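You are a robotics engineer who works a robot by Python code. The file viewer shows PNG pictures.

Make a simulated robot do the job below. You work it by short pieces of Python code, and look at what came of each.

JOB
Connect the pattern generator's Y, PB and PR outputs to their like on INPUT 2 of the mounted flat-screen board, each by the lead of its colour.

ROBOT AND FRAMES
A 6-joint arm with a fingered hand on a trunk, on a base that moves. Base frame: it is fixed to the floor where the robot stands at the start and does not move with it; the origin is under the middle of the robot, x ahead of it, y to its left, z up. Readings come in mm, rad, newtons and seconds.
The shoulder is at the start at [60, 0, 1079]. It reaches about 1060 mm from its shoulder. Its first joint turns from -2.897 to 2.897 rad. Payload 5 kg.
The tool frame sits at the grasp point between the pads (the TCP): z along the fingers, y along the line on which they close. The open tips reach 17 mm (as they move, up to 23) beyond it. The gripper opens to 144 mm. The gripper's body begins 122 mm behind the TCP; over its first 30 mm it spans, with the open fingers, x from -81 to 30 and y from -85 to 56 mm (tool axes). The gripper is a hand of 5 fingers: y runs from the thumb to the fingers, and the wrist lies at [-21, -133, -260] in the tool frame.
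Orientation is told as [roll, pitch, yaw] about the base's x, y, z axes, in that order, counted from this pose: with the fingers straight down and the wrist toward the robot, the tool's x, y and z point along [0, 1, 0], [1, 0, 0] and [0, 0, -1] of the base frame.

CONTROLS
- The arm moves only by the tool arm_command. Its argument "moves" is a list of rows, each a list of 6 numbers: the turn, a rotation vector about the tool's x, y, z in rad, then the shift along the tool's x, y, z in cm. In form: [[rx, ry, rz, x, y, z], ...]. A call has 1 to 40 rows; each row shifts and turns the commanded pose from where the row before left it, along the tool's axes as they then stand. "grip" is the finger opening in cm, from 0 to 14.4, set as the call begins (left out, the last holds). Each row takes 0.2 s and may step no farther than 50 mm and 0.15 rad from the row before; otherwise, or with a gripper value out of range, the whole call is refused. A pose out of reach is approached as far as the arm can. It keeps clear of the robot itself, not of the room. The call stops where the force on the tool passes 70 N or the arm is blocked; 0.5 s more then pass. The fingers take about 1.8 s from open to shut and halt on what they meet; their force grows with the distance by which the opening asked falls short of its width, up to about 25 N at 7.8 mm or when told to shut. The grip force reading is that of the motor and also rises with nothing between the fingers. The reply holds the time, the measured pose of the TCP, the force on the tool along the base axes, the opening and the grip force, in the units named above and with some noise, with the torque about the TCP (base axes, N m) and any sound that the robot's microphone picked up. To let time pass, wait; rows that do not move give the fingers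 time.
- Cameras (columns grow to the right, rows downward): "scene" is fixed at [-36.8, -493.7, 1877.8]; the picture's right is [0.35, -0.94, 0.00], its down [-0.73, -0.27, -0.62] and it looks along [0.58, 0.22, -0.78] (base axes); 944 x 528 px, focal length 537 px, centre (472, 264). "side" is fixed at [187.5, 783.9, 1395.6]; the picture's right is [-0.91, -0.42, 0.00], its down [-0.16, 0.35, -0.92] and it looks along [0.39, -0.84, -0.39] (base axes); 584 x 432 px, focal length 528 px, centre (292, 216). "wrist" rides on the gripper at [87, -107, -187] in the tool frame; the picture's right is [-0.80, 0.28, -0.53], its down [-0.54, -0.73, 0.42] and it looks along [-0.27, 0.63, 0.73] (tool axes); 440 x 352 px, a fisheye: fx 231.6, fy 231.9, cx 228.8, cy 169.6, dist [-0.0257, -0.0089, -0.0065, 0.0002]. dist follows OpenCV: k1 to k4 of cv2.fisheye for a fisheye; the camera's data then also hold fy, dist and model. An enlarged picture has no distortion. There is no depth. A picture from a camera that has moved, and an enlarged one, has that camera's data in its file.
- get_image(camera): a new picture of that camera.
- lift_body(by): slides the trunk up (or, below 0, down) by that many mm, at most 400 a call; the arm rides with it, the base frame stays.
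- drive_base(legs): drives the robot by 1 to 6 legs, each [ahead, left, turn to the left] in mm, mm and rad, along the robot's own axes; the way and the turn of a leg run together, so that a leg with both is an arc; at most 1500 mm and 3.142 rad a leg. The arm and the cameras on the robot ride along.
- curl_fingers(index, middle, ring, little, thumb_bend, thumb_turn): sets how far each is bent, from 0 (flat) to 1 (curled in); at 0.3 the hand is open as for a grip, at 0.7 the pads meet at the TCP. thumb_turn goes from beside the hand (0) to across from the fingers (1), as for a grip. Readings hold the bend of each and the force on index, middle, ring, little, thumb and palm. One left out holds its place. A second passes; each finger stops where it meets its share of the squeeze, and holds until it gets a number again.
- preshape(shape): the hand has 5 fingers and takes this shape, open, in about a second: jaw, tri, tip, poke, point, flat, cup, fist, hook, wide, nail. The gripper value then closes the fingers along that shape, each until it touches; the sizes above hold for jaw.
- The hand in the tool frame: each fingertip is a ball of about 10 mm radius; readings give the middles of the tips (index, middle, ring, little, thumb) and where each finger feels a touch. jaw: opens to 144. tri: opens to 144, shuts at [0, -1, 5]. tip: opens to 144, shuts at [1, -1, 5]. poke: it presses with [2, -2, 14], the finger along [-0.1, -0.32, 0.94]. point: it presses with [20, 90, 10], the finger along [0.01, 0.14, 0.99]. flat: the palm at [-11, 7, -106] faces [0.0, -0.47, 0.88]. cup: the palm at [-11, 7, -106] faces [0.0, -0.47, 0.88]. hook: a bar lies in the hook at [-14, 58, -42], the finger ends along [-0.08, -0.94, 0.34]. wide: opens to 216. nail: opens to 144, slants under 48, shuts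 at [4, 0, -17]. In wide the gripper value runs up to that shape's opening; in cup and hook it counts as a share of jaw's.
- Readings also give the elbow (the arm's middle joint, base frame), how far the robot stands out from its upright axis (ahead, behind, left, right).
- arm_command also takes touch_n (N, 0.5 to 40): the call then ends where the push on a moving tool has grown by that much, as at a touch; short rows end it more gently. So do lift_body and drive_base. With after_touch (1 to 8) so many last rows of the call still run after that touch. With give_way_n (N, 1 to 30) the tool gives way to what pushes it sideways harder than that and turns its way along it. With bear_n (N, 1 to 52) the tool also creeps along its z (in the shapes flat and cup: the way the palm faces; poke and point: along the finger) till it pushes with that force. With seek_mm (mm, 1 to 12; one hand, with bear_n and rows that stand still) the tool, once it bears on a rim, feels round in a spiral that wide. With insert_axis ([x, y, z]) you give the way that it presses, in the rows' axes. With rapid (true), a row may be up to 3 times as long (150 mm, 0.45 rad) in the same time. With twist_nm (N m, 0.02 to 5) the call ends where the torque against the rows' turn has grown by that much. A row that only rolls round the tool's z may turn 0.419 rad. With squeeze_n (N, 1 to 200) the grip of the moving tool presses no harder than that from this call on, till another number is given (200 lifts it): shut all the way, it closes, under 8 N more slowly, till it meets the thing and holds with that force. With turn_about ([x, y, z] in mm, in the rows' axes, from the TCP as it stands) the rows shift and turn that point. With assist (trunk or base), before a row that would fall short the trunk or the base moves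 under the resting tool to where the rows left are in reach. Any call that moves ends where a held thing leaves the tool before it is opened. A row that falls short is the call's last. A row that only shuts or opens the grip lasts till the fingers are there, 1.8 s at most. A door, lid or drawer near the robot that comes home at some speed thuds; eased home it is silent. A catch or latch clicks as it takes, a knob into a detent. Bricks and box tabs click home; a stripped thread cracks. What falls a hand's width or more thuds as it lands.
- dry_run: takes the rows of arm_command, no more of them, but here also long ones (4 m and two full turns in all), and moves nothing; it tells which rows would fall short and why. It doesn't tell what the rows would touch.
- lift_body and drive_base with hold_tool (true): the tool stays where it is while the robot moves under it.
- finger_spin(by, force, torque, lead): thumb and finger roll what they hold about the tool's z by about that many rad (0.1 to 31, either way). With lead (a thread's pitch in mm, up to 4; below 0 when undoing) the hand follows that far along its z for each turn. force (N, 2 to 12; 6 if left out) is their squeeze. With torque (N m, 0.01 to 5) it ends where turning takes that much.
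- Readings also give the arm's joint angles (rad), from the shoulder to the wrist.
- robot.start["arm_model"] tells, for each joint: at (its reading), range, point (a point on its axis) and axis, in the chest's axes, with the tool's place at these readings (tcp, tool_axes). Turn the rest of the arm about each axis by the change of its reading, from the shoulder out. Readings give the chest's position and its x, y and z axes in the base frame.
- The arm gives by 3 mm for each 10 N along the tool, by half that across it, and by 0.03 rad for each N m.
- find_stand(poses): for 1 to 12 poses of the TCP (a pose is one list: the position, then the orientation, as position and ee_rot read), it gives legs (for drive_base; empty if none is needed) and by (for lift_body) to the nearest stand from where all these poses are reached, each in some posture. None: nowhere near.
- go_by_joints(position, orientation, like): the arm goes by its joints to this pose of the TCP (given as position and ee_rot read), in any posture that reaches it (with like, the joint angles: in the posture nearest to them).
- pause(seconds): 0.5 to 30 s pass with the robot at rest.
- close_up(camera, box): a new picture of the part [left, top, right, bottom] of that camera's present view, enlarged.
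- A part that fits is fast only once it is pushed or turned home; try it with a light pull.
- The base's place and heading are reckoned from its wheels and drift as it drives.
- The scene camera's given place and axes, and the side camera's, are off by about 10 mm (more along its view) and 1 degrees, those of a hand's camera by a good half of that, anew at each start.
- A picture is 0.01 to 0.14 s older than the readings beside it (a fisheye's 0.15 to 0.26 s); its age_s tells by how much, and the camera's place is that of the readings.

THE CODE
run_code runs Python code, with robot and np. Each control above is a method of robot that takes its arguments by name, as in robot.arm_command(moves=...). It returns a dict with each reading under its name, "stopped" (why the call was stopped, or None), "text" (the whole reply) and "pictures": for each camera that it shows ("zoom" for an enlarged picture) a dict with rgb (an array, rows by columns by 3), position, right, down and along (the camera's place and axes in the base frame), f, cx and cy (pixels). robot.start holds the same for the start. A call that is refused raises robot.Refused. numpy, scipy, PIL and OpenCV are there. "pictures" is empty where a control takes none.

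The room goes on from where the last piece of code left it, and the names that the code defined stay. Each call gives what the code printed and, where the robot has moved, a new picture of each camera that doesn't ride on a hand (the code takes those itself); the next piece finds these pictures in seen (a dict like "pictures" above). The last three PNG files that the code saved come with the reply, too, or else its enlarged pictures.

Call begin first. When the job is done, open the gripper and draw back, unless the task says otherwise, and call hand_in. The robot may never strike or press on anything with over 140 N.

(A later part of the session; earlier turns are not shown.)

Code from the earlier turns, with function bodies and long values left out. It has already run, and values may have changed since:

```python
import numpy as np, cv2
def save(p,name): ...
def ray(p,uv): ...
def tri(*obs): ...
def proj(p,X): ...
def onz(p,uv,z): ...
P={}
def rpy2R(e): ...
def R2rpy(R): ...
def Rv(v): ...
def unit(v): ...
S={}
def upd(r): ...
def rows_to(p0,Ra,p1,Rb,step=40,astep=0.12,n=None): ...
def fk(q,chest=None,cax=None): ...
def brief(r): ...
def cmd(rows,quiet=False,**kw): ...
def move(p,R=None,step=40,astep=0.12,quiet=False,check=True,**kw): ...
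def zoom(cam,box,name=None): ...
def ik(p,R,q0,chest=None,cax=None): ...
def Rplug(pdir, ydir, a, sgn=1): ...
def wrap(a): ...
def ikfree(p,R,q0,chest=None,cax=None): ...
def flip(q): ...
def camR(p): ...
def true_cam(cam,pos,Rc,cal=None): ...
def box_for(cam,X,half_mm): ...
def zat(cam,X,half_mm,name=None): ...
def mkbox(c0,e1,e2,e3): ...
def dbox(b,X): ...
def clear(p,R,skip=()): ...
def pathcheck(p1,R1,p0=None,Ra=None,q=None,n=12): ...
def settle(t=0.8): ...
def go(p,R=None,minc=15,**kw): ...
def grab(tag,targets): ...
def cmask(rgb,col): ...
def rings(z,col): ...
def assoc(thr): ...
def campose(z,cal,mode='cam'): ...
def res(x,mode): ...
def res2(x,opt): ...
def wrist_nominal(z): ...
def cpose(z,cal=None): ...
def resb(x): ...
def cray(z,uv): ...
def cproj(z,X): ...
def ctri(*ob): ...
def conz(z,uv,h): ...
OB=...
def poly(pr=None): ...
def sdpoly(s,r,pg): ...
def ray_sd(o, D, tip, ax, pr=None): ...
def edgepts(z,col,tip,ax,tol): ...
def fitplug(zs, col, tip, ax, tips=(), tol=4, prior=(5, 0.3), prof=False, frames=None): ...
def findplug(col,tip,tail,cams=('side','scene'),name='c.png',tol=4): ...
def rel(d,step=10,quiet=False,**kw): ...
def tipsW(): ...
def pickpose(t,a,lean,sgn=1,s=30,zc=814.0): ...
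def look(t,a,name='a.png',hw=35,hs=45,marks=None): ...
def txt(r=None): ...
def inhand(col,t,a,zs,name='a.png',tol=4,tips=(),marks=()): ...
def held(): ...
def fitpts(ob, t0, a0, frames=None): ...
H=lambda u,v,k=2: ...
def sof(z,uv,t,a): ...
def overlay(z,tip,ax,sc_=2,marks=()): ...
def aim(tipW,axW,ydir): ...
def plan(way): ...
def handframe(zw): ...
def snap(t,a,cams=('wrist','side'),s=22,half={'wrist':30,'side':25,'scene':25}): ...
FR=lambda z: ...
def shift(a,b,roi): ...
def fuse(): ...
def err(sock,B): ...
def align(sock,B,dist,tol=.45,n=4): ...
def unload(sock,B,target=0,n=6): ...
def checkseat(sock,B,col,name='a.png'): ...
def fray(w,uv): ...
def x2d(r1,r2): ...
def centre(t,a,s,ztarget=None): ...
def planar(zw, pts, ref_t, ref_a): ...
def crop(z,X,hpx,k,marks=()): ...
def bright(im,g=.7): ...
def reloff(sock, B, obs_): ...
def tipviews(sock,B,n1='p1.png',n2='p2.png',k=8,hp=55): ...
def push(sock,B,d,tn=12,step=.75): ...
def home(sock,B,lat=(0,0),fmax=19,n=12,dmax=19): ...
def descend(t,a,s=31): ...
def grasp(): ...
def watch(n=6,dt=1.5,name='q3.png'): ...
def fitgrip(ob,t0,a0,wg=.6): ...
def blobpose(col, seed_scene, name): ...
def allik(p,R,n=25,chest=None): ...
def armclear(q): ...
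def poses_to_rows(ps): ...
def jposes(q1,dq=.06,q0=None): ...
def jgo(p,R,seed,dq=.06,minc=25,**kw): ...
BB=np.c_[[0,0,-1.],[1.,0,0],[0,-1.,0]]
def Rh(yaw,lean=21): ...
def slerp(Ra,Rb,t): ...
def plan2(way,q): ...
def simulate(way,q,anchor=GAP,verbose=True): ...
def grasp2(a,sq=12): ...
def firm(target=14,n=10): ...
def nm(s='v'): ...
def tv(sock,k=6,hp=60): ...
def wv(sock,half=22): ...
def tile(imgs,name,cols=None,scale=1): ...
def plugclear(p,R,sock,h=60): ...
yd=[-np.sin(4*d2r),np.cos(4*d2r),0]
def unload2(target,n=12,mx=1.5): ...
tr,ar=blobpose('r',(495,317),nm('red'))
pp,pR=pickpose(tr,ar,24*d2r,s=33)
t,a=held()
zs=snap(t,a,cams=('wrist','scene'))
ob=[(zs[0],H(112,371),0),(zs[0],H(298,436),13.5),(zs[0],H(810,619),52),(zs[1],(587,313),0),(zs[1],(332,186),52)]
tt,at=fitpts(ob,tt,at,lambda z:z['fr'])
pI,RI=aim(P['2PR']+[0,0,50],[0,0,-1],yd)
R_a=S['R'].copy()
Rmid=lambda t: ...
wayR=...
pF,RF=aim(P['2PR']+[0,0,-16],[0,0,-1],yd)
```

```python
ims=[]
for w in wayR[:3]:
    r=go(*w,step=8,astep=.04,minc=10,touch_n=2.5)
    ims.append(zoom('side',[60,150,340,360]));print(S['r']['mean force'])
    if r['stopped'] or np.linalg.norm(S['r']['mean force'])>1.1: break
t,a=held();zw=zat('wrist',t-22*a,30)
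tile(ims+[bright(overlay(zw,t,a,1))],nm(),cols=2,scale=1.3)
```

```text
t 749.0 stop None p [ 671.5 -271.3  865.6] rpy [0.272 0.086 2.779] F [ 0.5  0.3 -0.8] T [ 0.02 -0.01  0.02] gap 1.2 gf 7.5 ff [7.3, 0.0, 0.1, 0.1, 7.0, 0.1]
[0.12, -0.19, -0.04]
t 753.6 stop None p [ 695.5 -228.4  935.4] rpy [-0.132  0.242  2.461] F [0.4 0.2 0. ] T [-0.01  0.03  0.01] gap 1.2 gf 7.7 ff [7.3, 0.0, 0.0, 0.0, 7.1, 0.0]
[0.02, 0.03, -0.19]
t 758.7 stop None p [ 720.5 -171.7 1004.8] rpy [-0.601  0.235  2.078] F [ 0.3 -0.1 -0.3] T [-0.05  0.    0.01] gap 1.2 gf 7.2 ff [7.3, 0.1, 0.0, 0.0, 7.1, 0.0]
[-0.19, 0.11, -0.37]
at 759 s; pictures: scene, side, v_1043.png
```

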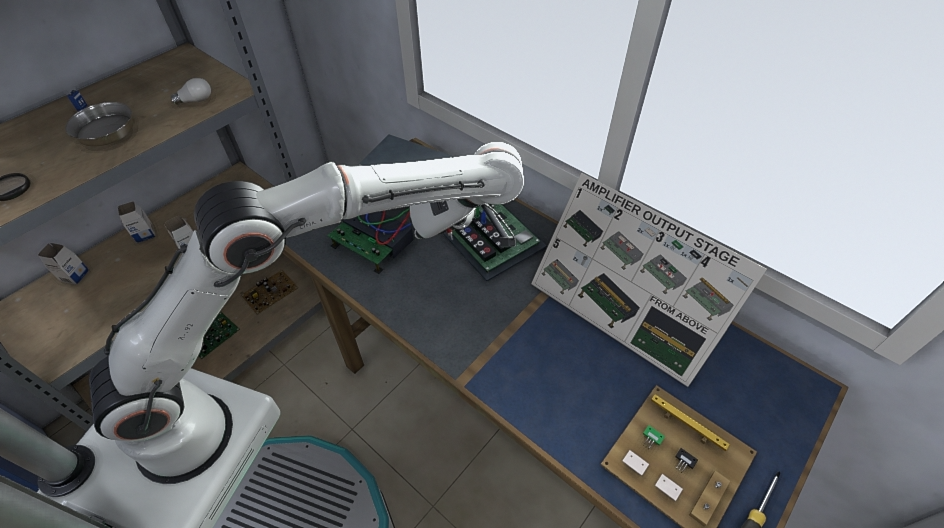

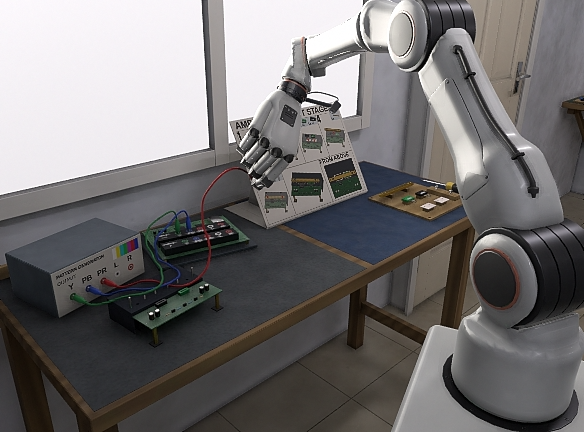

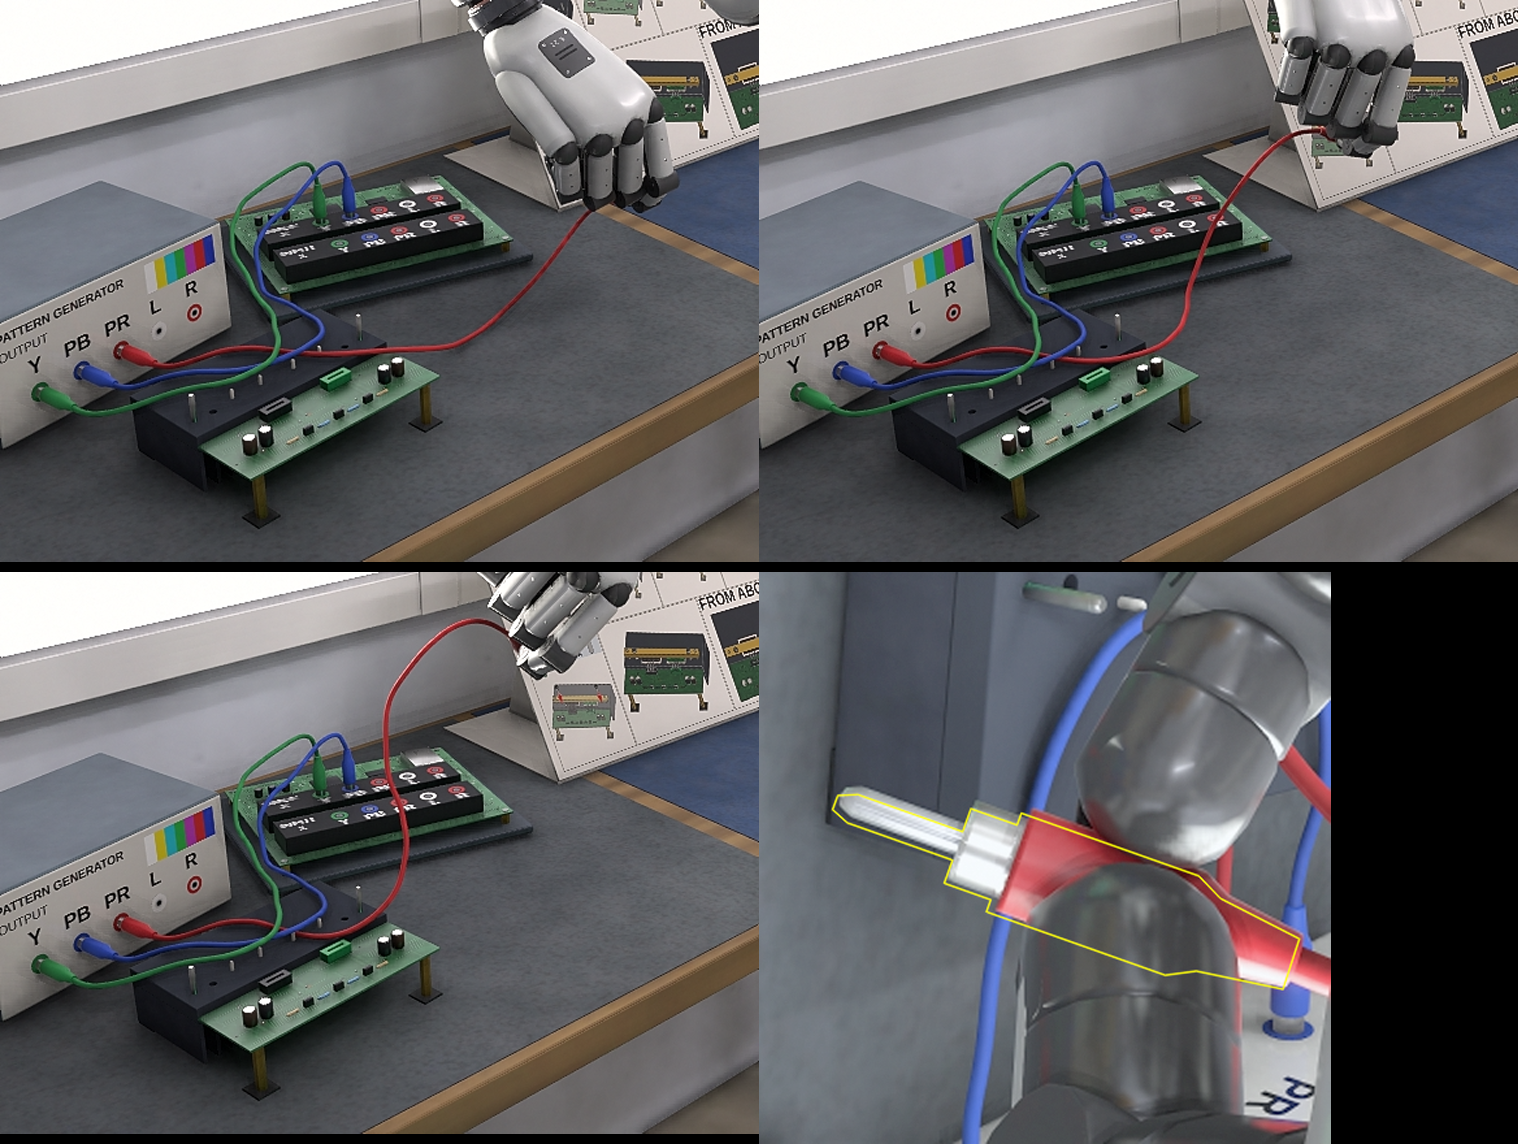

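```python
ims=[]
for w in [(np.array([750,-115,1080.]),Rmid(.88)),(np.array([825,-125,1075.]),RI)]:
    r=go(*w,step=8,astep=.04,minc=10,touch_n=2.5)
    ims.append(zoom('side',[60,110,340,340]));print(S['r']['mean force'])
    if r['stopped'] or np.linalg.norm(S['r']['mean force'])>1.1: break
t,a=held();zw=zat('wrist',t-22*a,30)
tile(ims+[zoom('side',[110,230,230,320]),bright(overlay(zw,t,a,1))],nm(),cols=2,scale=1.3)
```

```text
t 764.0 stop None p [ 749.2 -113.5 1080.2] rpy [-1.012  0.085  1.765] F [0.7 0.5 0.9] T [-0.01 -0.02  0.01] gap 1.2 gf 7.8 ff [7.5, 0.0, 0.0, 0.0, 7.1, 0.0]
[-0.14, -0.45, -0.26]
t 768.7 stop None p [ 825.5 -125.3 1074.8] rpy [-1.189 -0.02   1.642] F [-0.7  0.2  0. ] T [-0.05 -0.01 -0.02] gap 1.2 gf 7.4 ff [7.4, 0.1, 0.0, 0.1, 7.1, 0.0]
[0.06, 0.05, -0.18]
at 769 s; pictures: scene, side, v_1044.png
```

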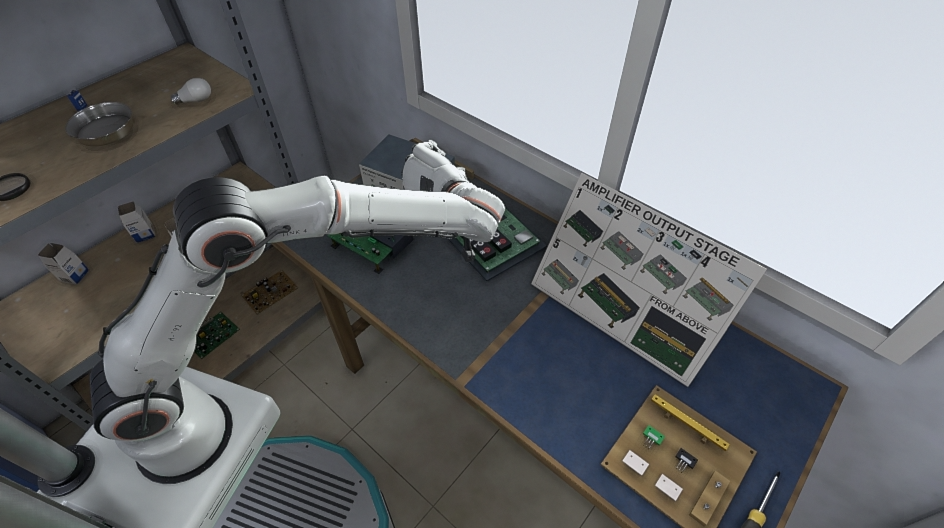

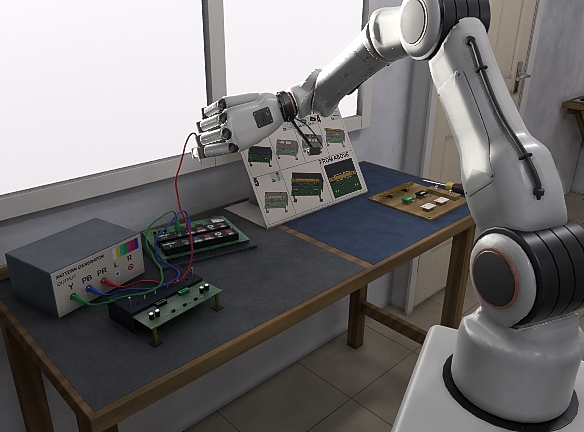

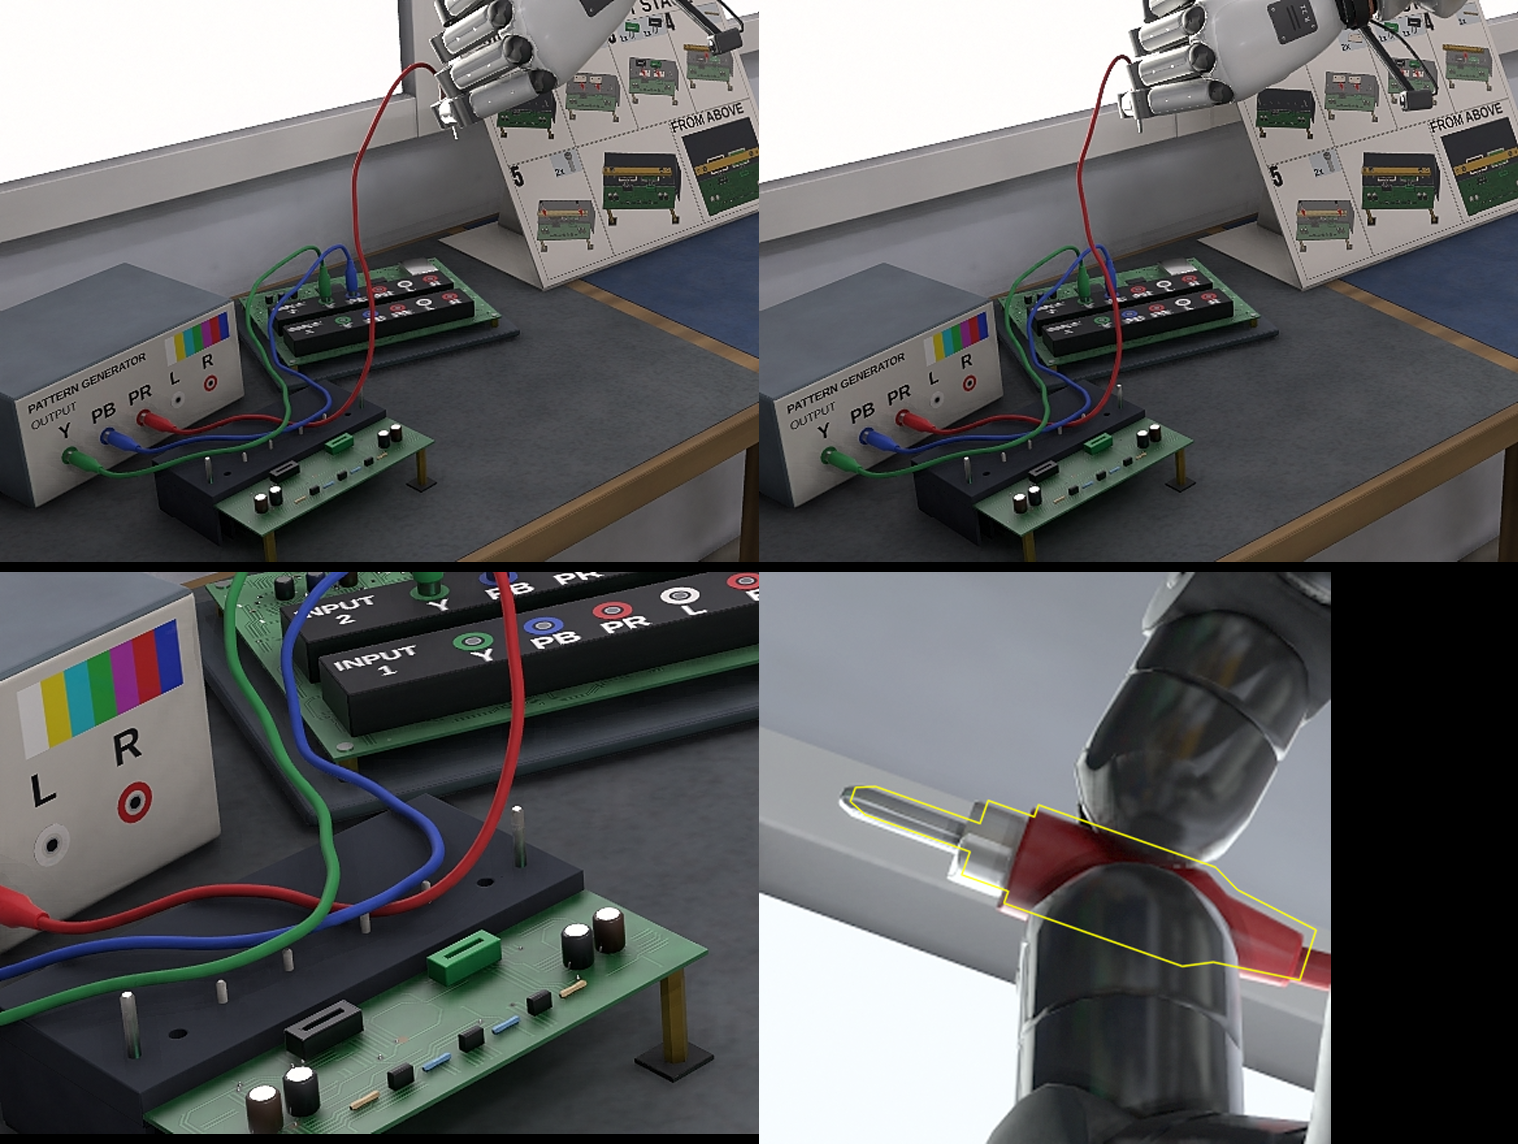

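```python
ims=[]
for w in [(np.array([890,-140,1045.]),RI),(pI+[-6,0,55],RI)]:
    r=go(*w,step=7,astep=.04,minc=10,touch_n=2.5)
    ims.append(zoom('side',[60,110,340,340]));print(S['r']['mean force'])
    if r['stopped'] or np.linalg.norm(S['r']['mean force'])>1.1: break
fuse();t,a=held();zw=zat('wrist',t-22*a,30)
tile(ims+[zoom('side',[110,230,230,320]),bright(overlay(zw,t,a,1))],nm(),cols=2,scale=1.3)
```

```text
t 773.1 stop None p [ 889.4 -140.8 1044.2] rpy [-1.188 -0.019  1.642] F [ 0.1  0.4 -0.7] T [0.02 0.   0.03] gap 1.2 gf 7.1 ff [7.4, 0.0, 0.0, 0.0, 7.3, 0.1]
[0.16, -0.13, -0.13]
t 778.5 stop None p [ 893.5 -213.7  977. ] rpy [-1.195 -0.028  1.635] F [-0.2 -0.1  0.2] T [-0.01  0.02 -0.04] gap 1.2 gf 7.9 ff [7.5, 0.0, 0.0, 0.1, 7.3, 0.0]
[0.12, -0.02, -0.13]
at 778 s; pictures: scene, side, v_1045.png
```

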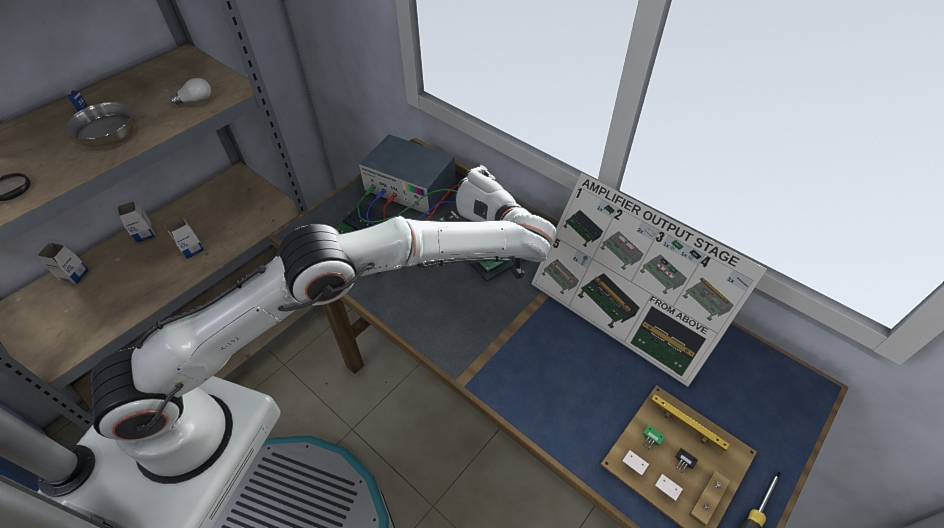

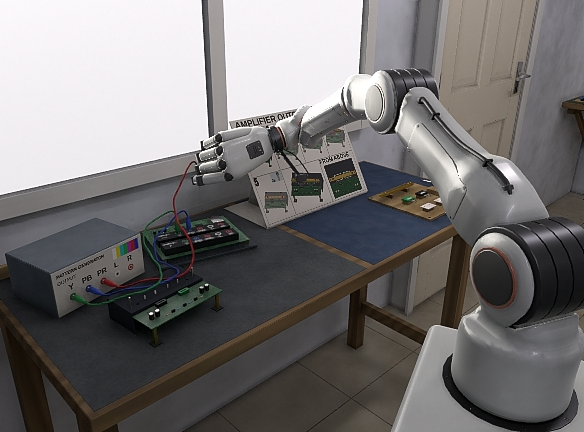

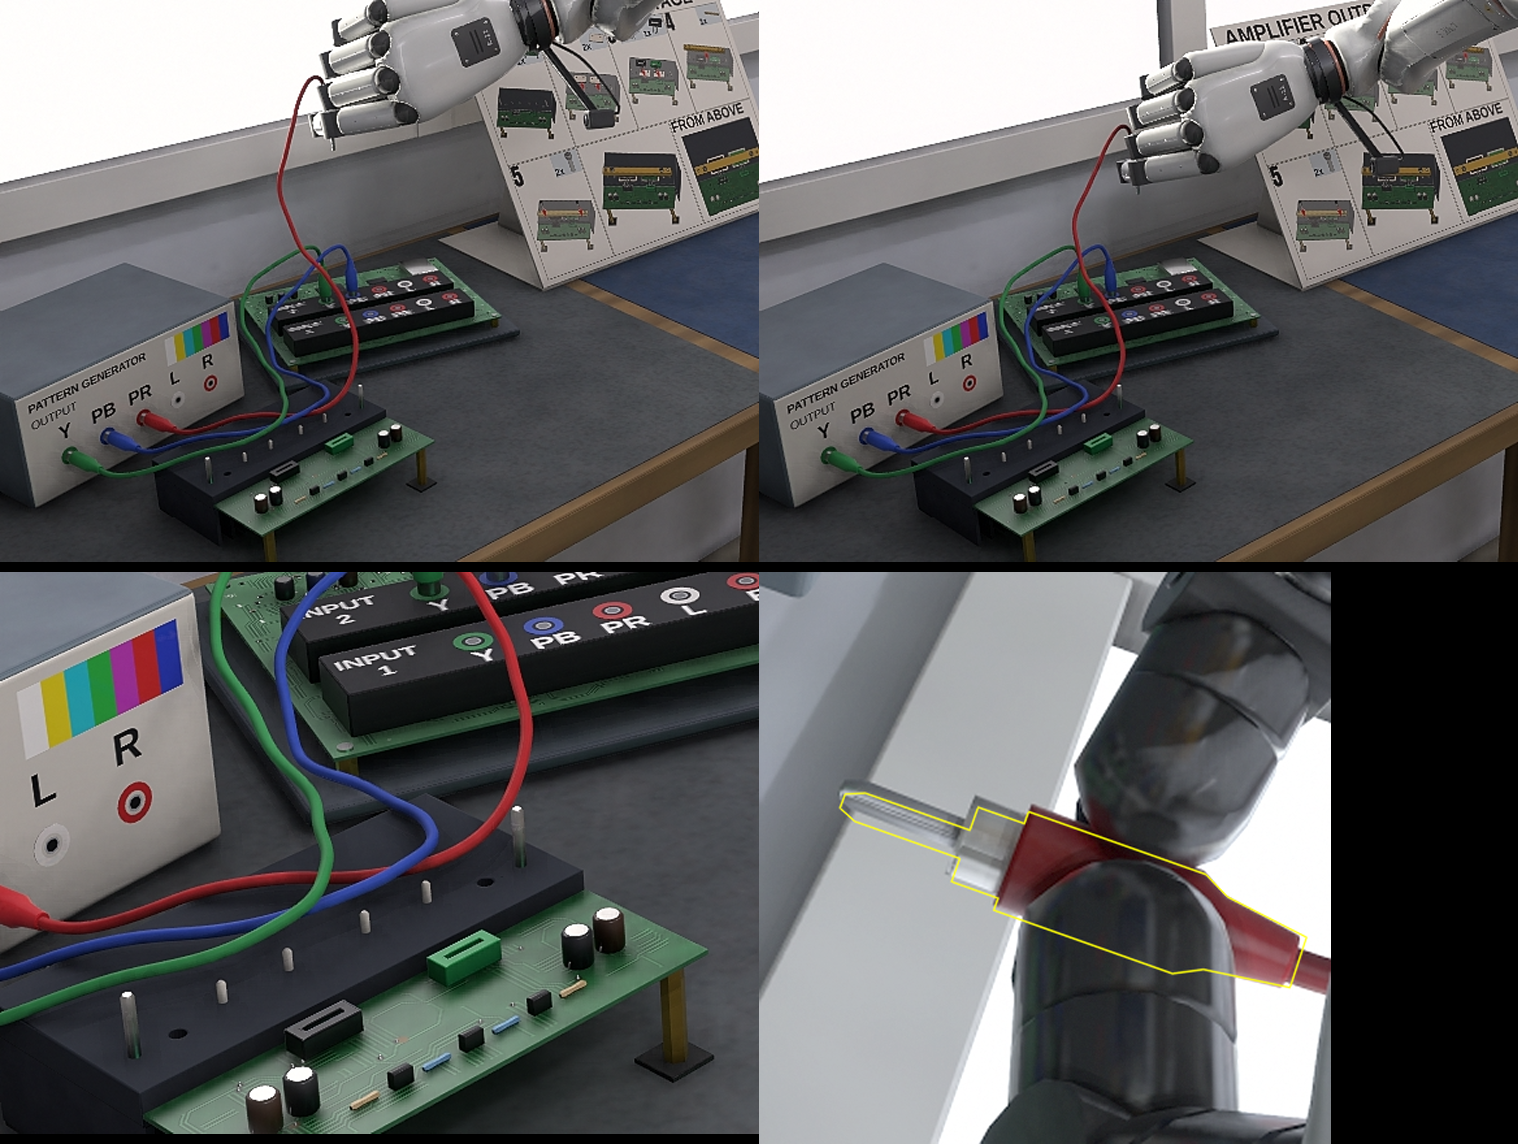

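```python
del OB['plugs']
print(clear(pI,RI)[:5])
go(pI,RI,step=5,astep=.04,minc=10,touch_n=2.5);fuse()
z1=zoom('side',[110,150,310,290])
t,a=held()
zwA=zat('wrist',P['2PR']+[0,0,26],40);zwA['fr']=handframe(zwA)
zsA=zat('side',P['2PR']+[0,0,26],35);zsA['fr']=zwA['fr']
tile([z1],nm(),scale=1.5)
tile([bright(overlay(zwA,None,None,2,marks=[P['2PR'],t])),bright(overlay(zsA,None,None,1.6,marks=[P['2PR'],t]))],nm())
print('wrist',cproj(zwA,P['2PR'])*2+.5,cproj(zwA,t)*2+.5,'side',cproj(zsA,P['2PR'])*1.6+.3,cproj(zsA,t)*1.6+.3)
```

```text
[(71.0, 'blocks', 'itip'), (82.0, 'board', 'itip'), (83.3, 'table', 'cam'), (97.9, 'poster', 'cam'), (146.5, 'gen', 'ipip')]
t 782.3 stop None p [ 900.1 -213.7  921.5] rpy [-1.183 -0.029  1.647] F [-0.5 -0.2  1.1] T [0.   0.01 0.  ] gap 1.2 gf 7.4 ff [7.7, 0.1, 0.0, 0.1, 7.3, 0.0]
wrist [200.295 356.503] [684.991 521.106] side [479.074 511.294] [454.671 194.129]
at 782 s; pictures: scene, side, v_1046.png, v_1047.png
```

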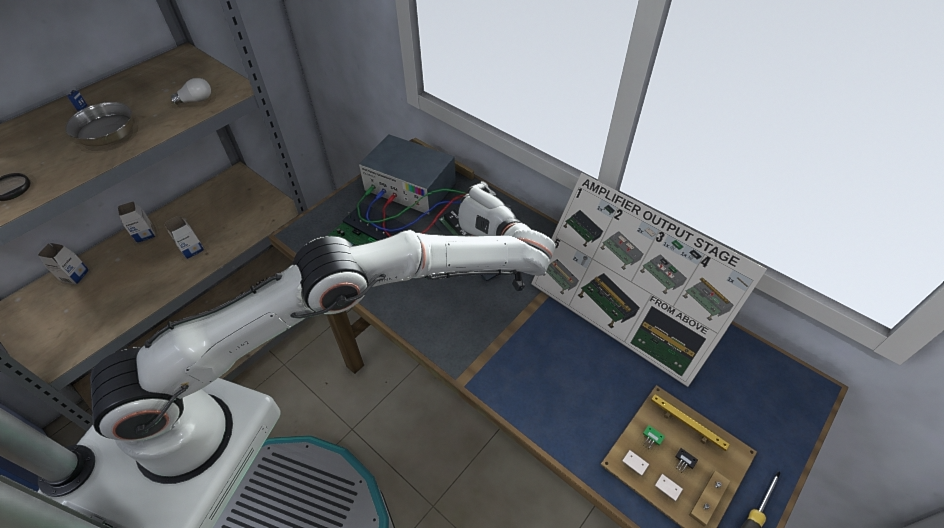

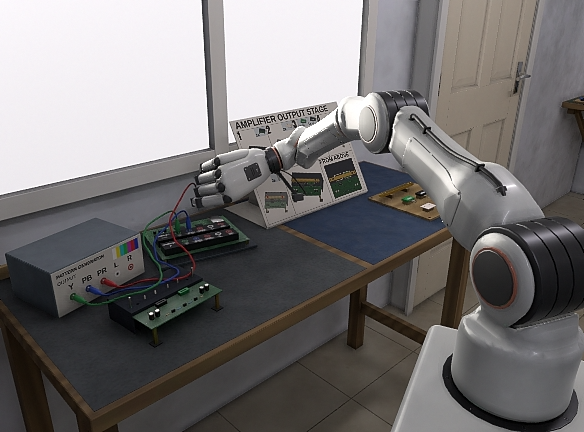

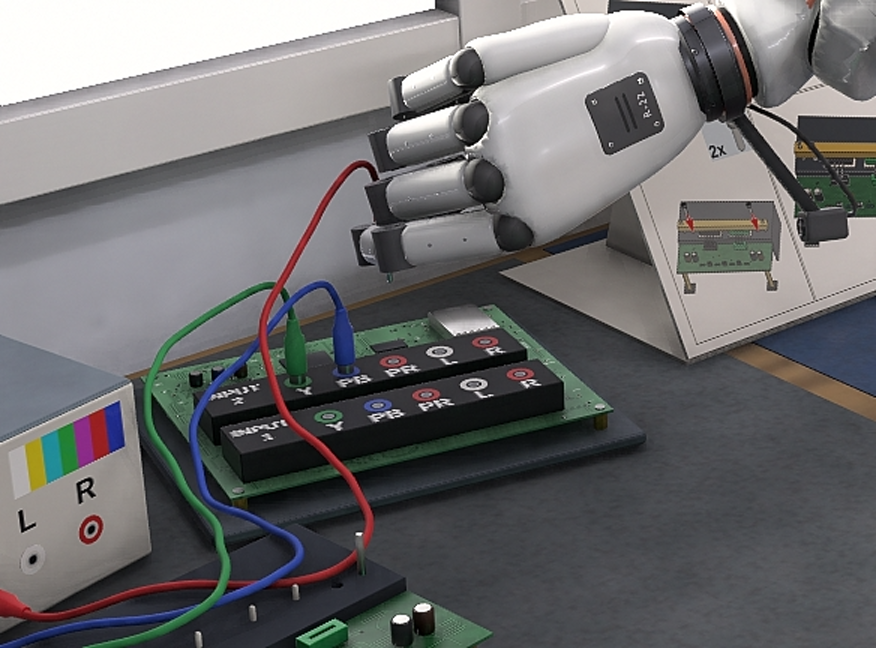

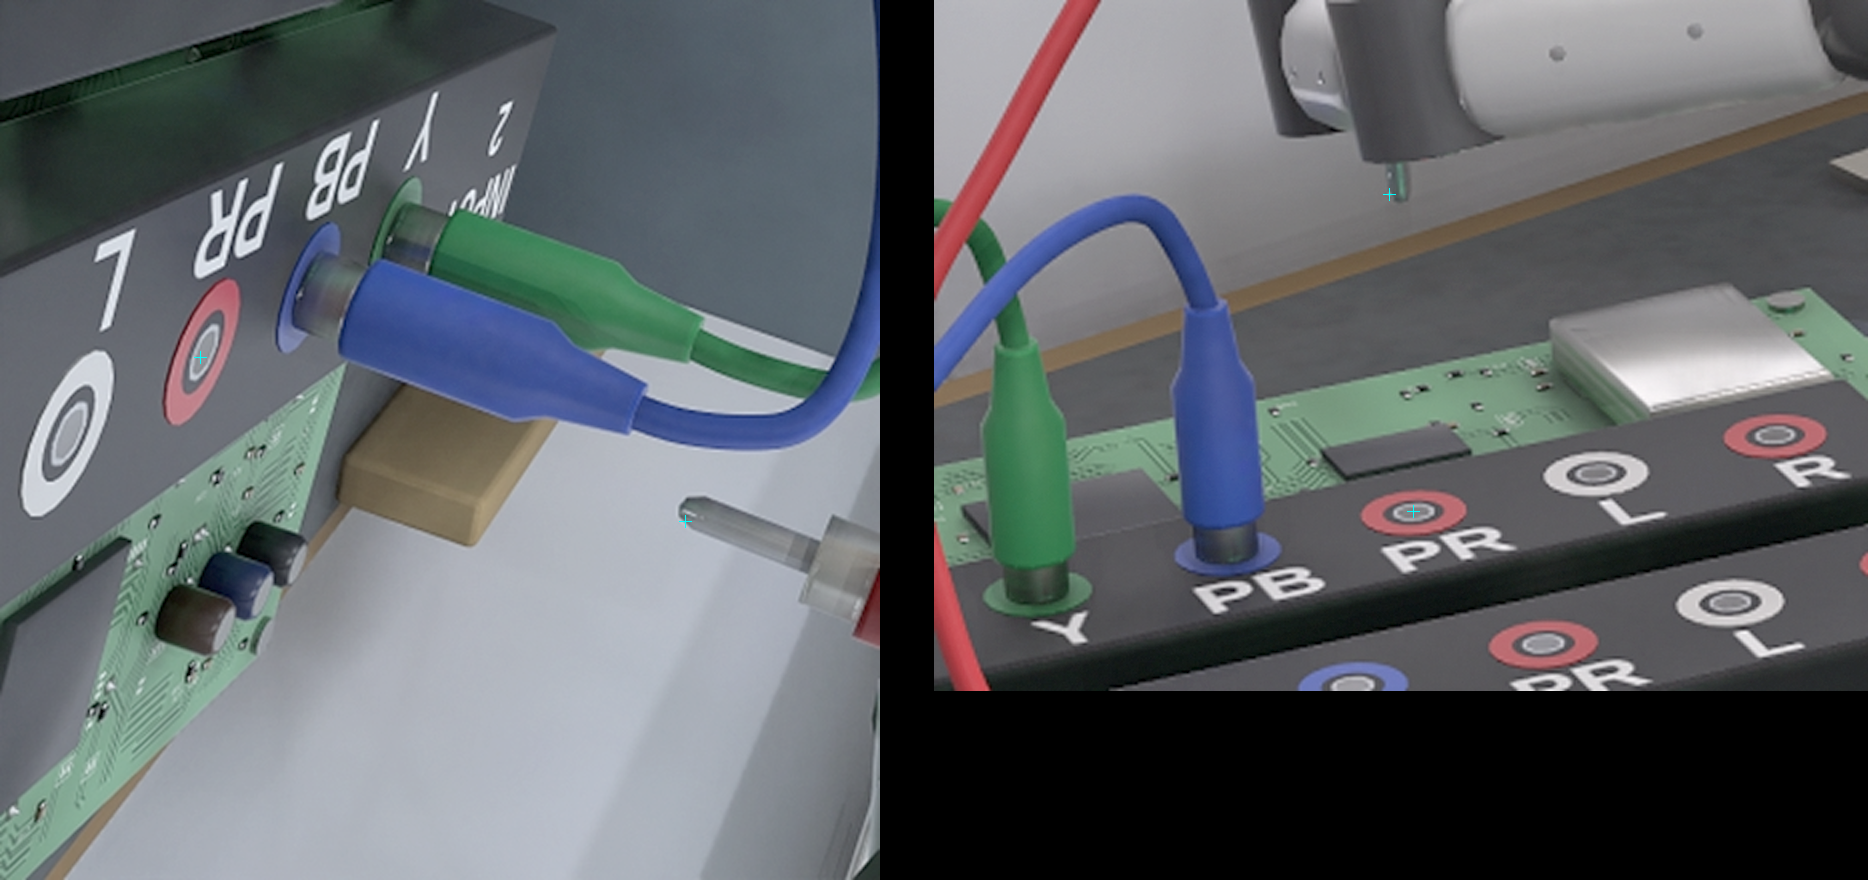

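```python
d=reloff('2PR',BB,[(zwA,H(679,509),H(202,352)),(zsA,H(467,202,1.6),H(480,512,1.6))]);err('2PR',BB)
tt=S['R'].T@(P['2PR']+BB@d-S['p']);print(tt)
p6,R6=aim(P['2PR']+[0,0,6],[0,0,-1],yd);print(clear(p6,R6)[:3],plugclear(p6,R6,'2PB'))
go(p6,R6,step=3,astep=.03,minc=10,touch_n=2.5);fuse()
err('2PR',BB)
zw,zs,zs_=tv('2PR')
```

```text
offset [-48.68  -1.38  -0.09] res [-0.07 -0.07 -0.01 -0.1 ]
tip rel [-49.55   0.16  -0.53] axis [ 1.    -0.005 -0.004]
[33.494 -2.454  2.469]
[(27.9, 'blocks', 'itip'), (38.9, 'board', 'itip'), (40.2, 'table', 'cam')] [('itip', np.float64(6.1)), ('mpip', np.float64(17.2)), ('idip', np.float64(24.3))]
t 786.7 stop None p [ 899.5 -214.4  878.8] rpy [-1.19  -0.023  1.636] F [-0.4  0.4 -0.2] T [0.02 0.   0.01] gap 1.3 gf 7.2 ff [7.6, 0.0, 0.0, 0.0, 7.5, 0.0]
tip rel [-6.11 -0.64  1.31] axis [1.    0.004 0.001]
pred wrist sock [323.943 413.06 ] tip [400.387 452.04 ]  side sock [368.101 408.528] tip [391.642 253.551]
at 787 s; pictures: scene, side, tv_1048.png
```

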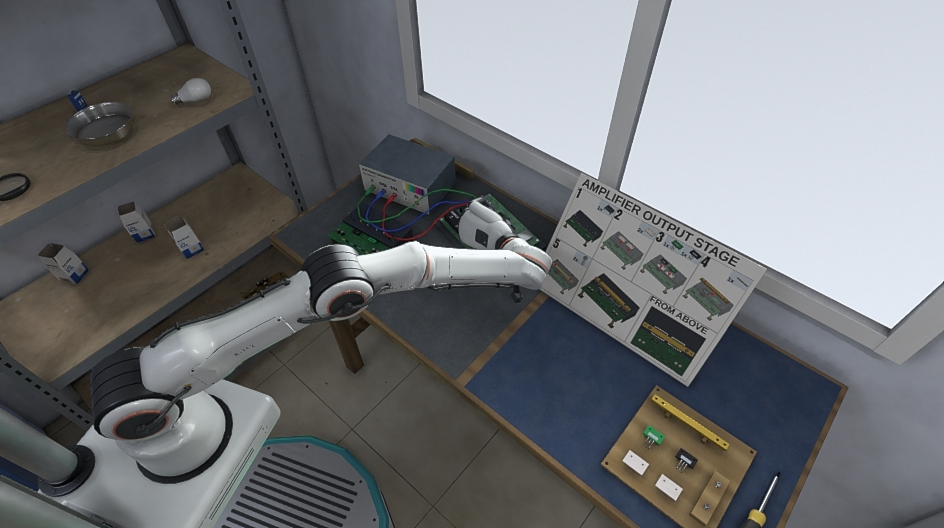

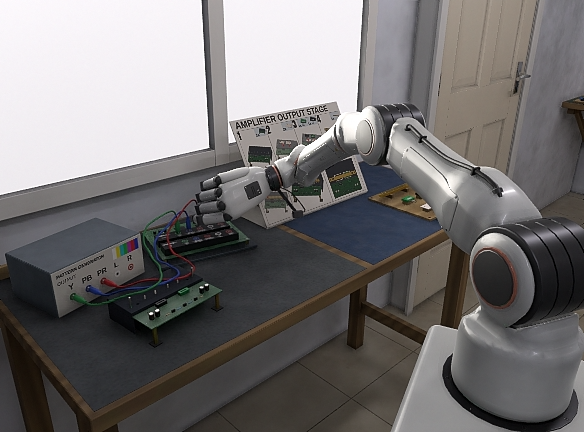

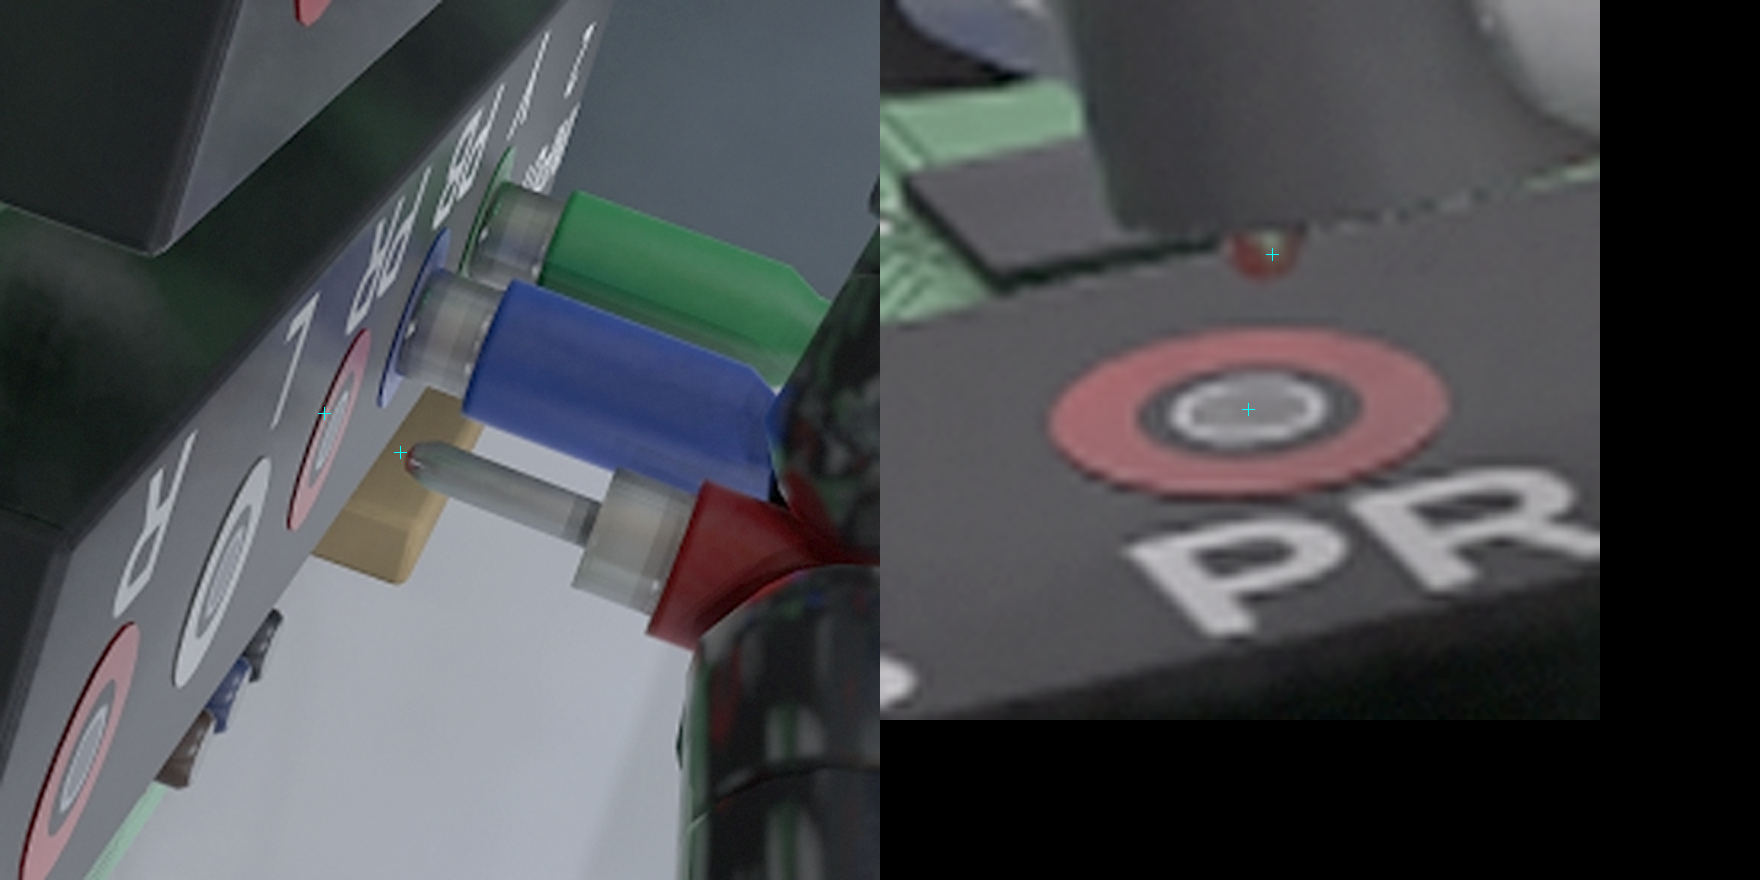

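```python
d=reloff('2PR',BB,[(zw,H(406,457),H(330,429)),(zs,H(383,275,6),H(369,409,6))]);err('2PR',BB)
tt=S['R'].T@(P['2PR']+BB@d-S['p']);print(tt)
push('2PR',BB,[-d[0]-1.8,-d[1],-d[2]],tn=2.5,step=.6)
zw,zs,zs_=tv('2PR')
```

```text
offset [-5.68 -0.71  0.48] res [-0.07 -0.07 -0.01 -0.1 ]
tip rel [-6.11 -0.64  1.31] axis [1.    0.004 0.001]
[33.91  -1.628  2.616]
done [] tip [-2.04  0.02 -0.15] F [ 0.5  0.4 -0.1] T [-0.02, 0.01, 0.0] ff [7.6, 0.0, 0.1, 0.0, 7.7, 0.1] touch [[2.5, 3.9, -12.6], None, None, None, [2.2, -6.4, -8.7]]
pred wrist sock [328.283 421.861] tip [356.357 430.203]  side sock [368.101 408.528] tip [362.18  361.503]
at 789 s; pictures: scene, side, tv_1049.png
```

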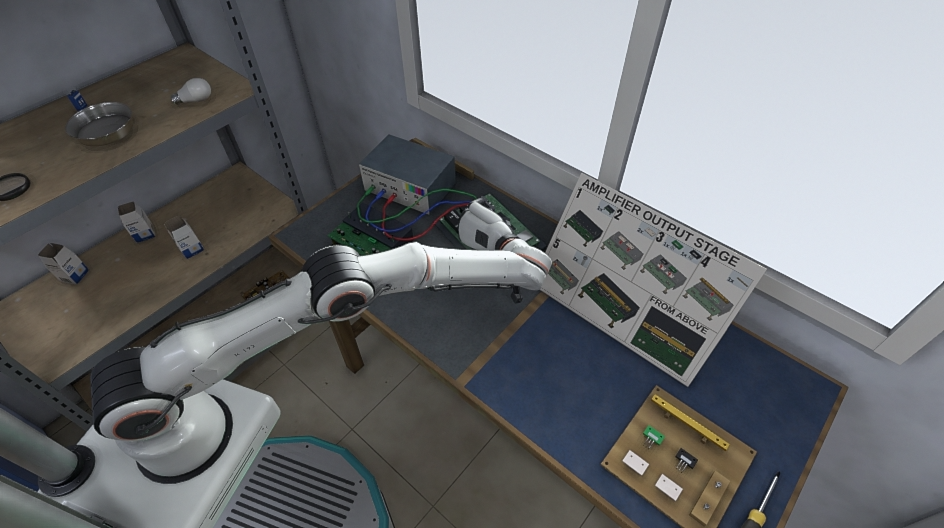

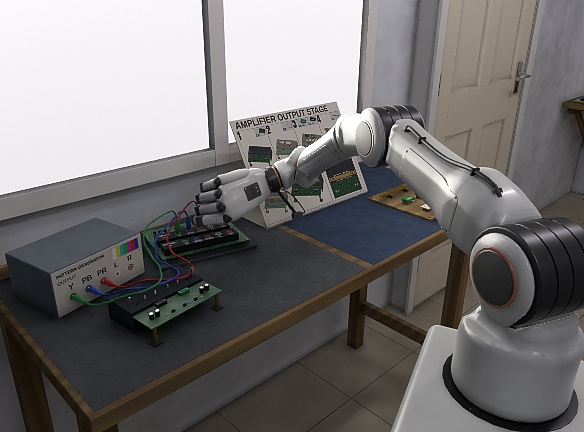

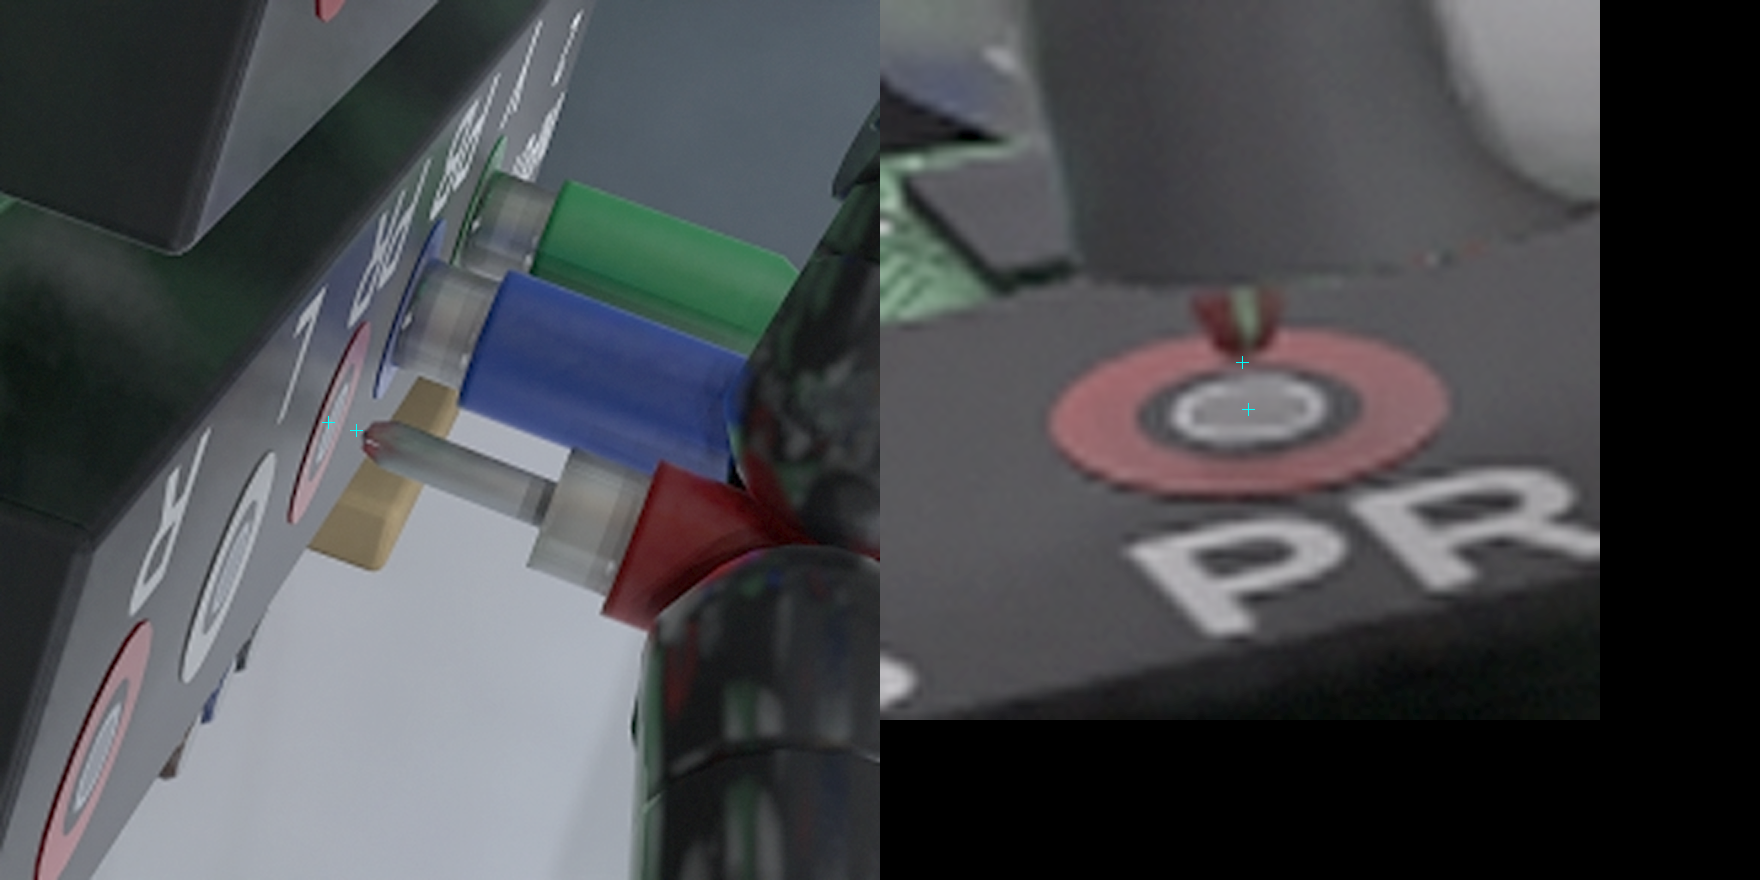

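```python
d=reloff('2PR',BB,[(zw,H(364,436),H(330,423)),(zs,H(362,350,6),H(369,409,6))])
e,F,snd=push('2PR',BB,[4.5-d[0],-d[1]*.7,-d[2]*.7],tn=3,step=.6)
zw,zs,zs_=tv('2PR')
```

```text
offset [-2.51  0.12 -0.03] res [-0.02 -0.02 -0.   -0.03]
done [] tip [4.22 0.51 0.38] F [-0.8 -0.4 -0.3] T [0.01, 0.06, -0.02] ff [7.8, 0.0, 0.0, 0.0, 7.5, 0.0] touch [[3.1, 2.6, -12.1], None, None, None, [1.9, -5.9, -9.0]]
pred wrist sock [330.443 421.187] tip [270.906 409.153]  side sock [368.101 408.528] tip [369.157 502.361]
at 793 s; pictures: scene, side, tv_1050.png
```

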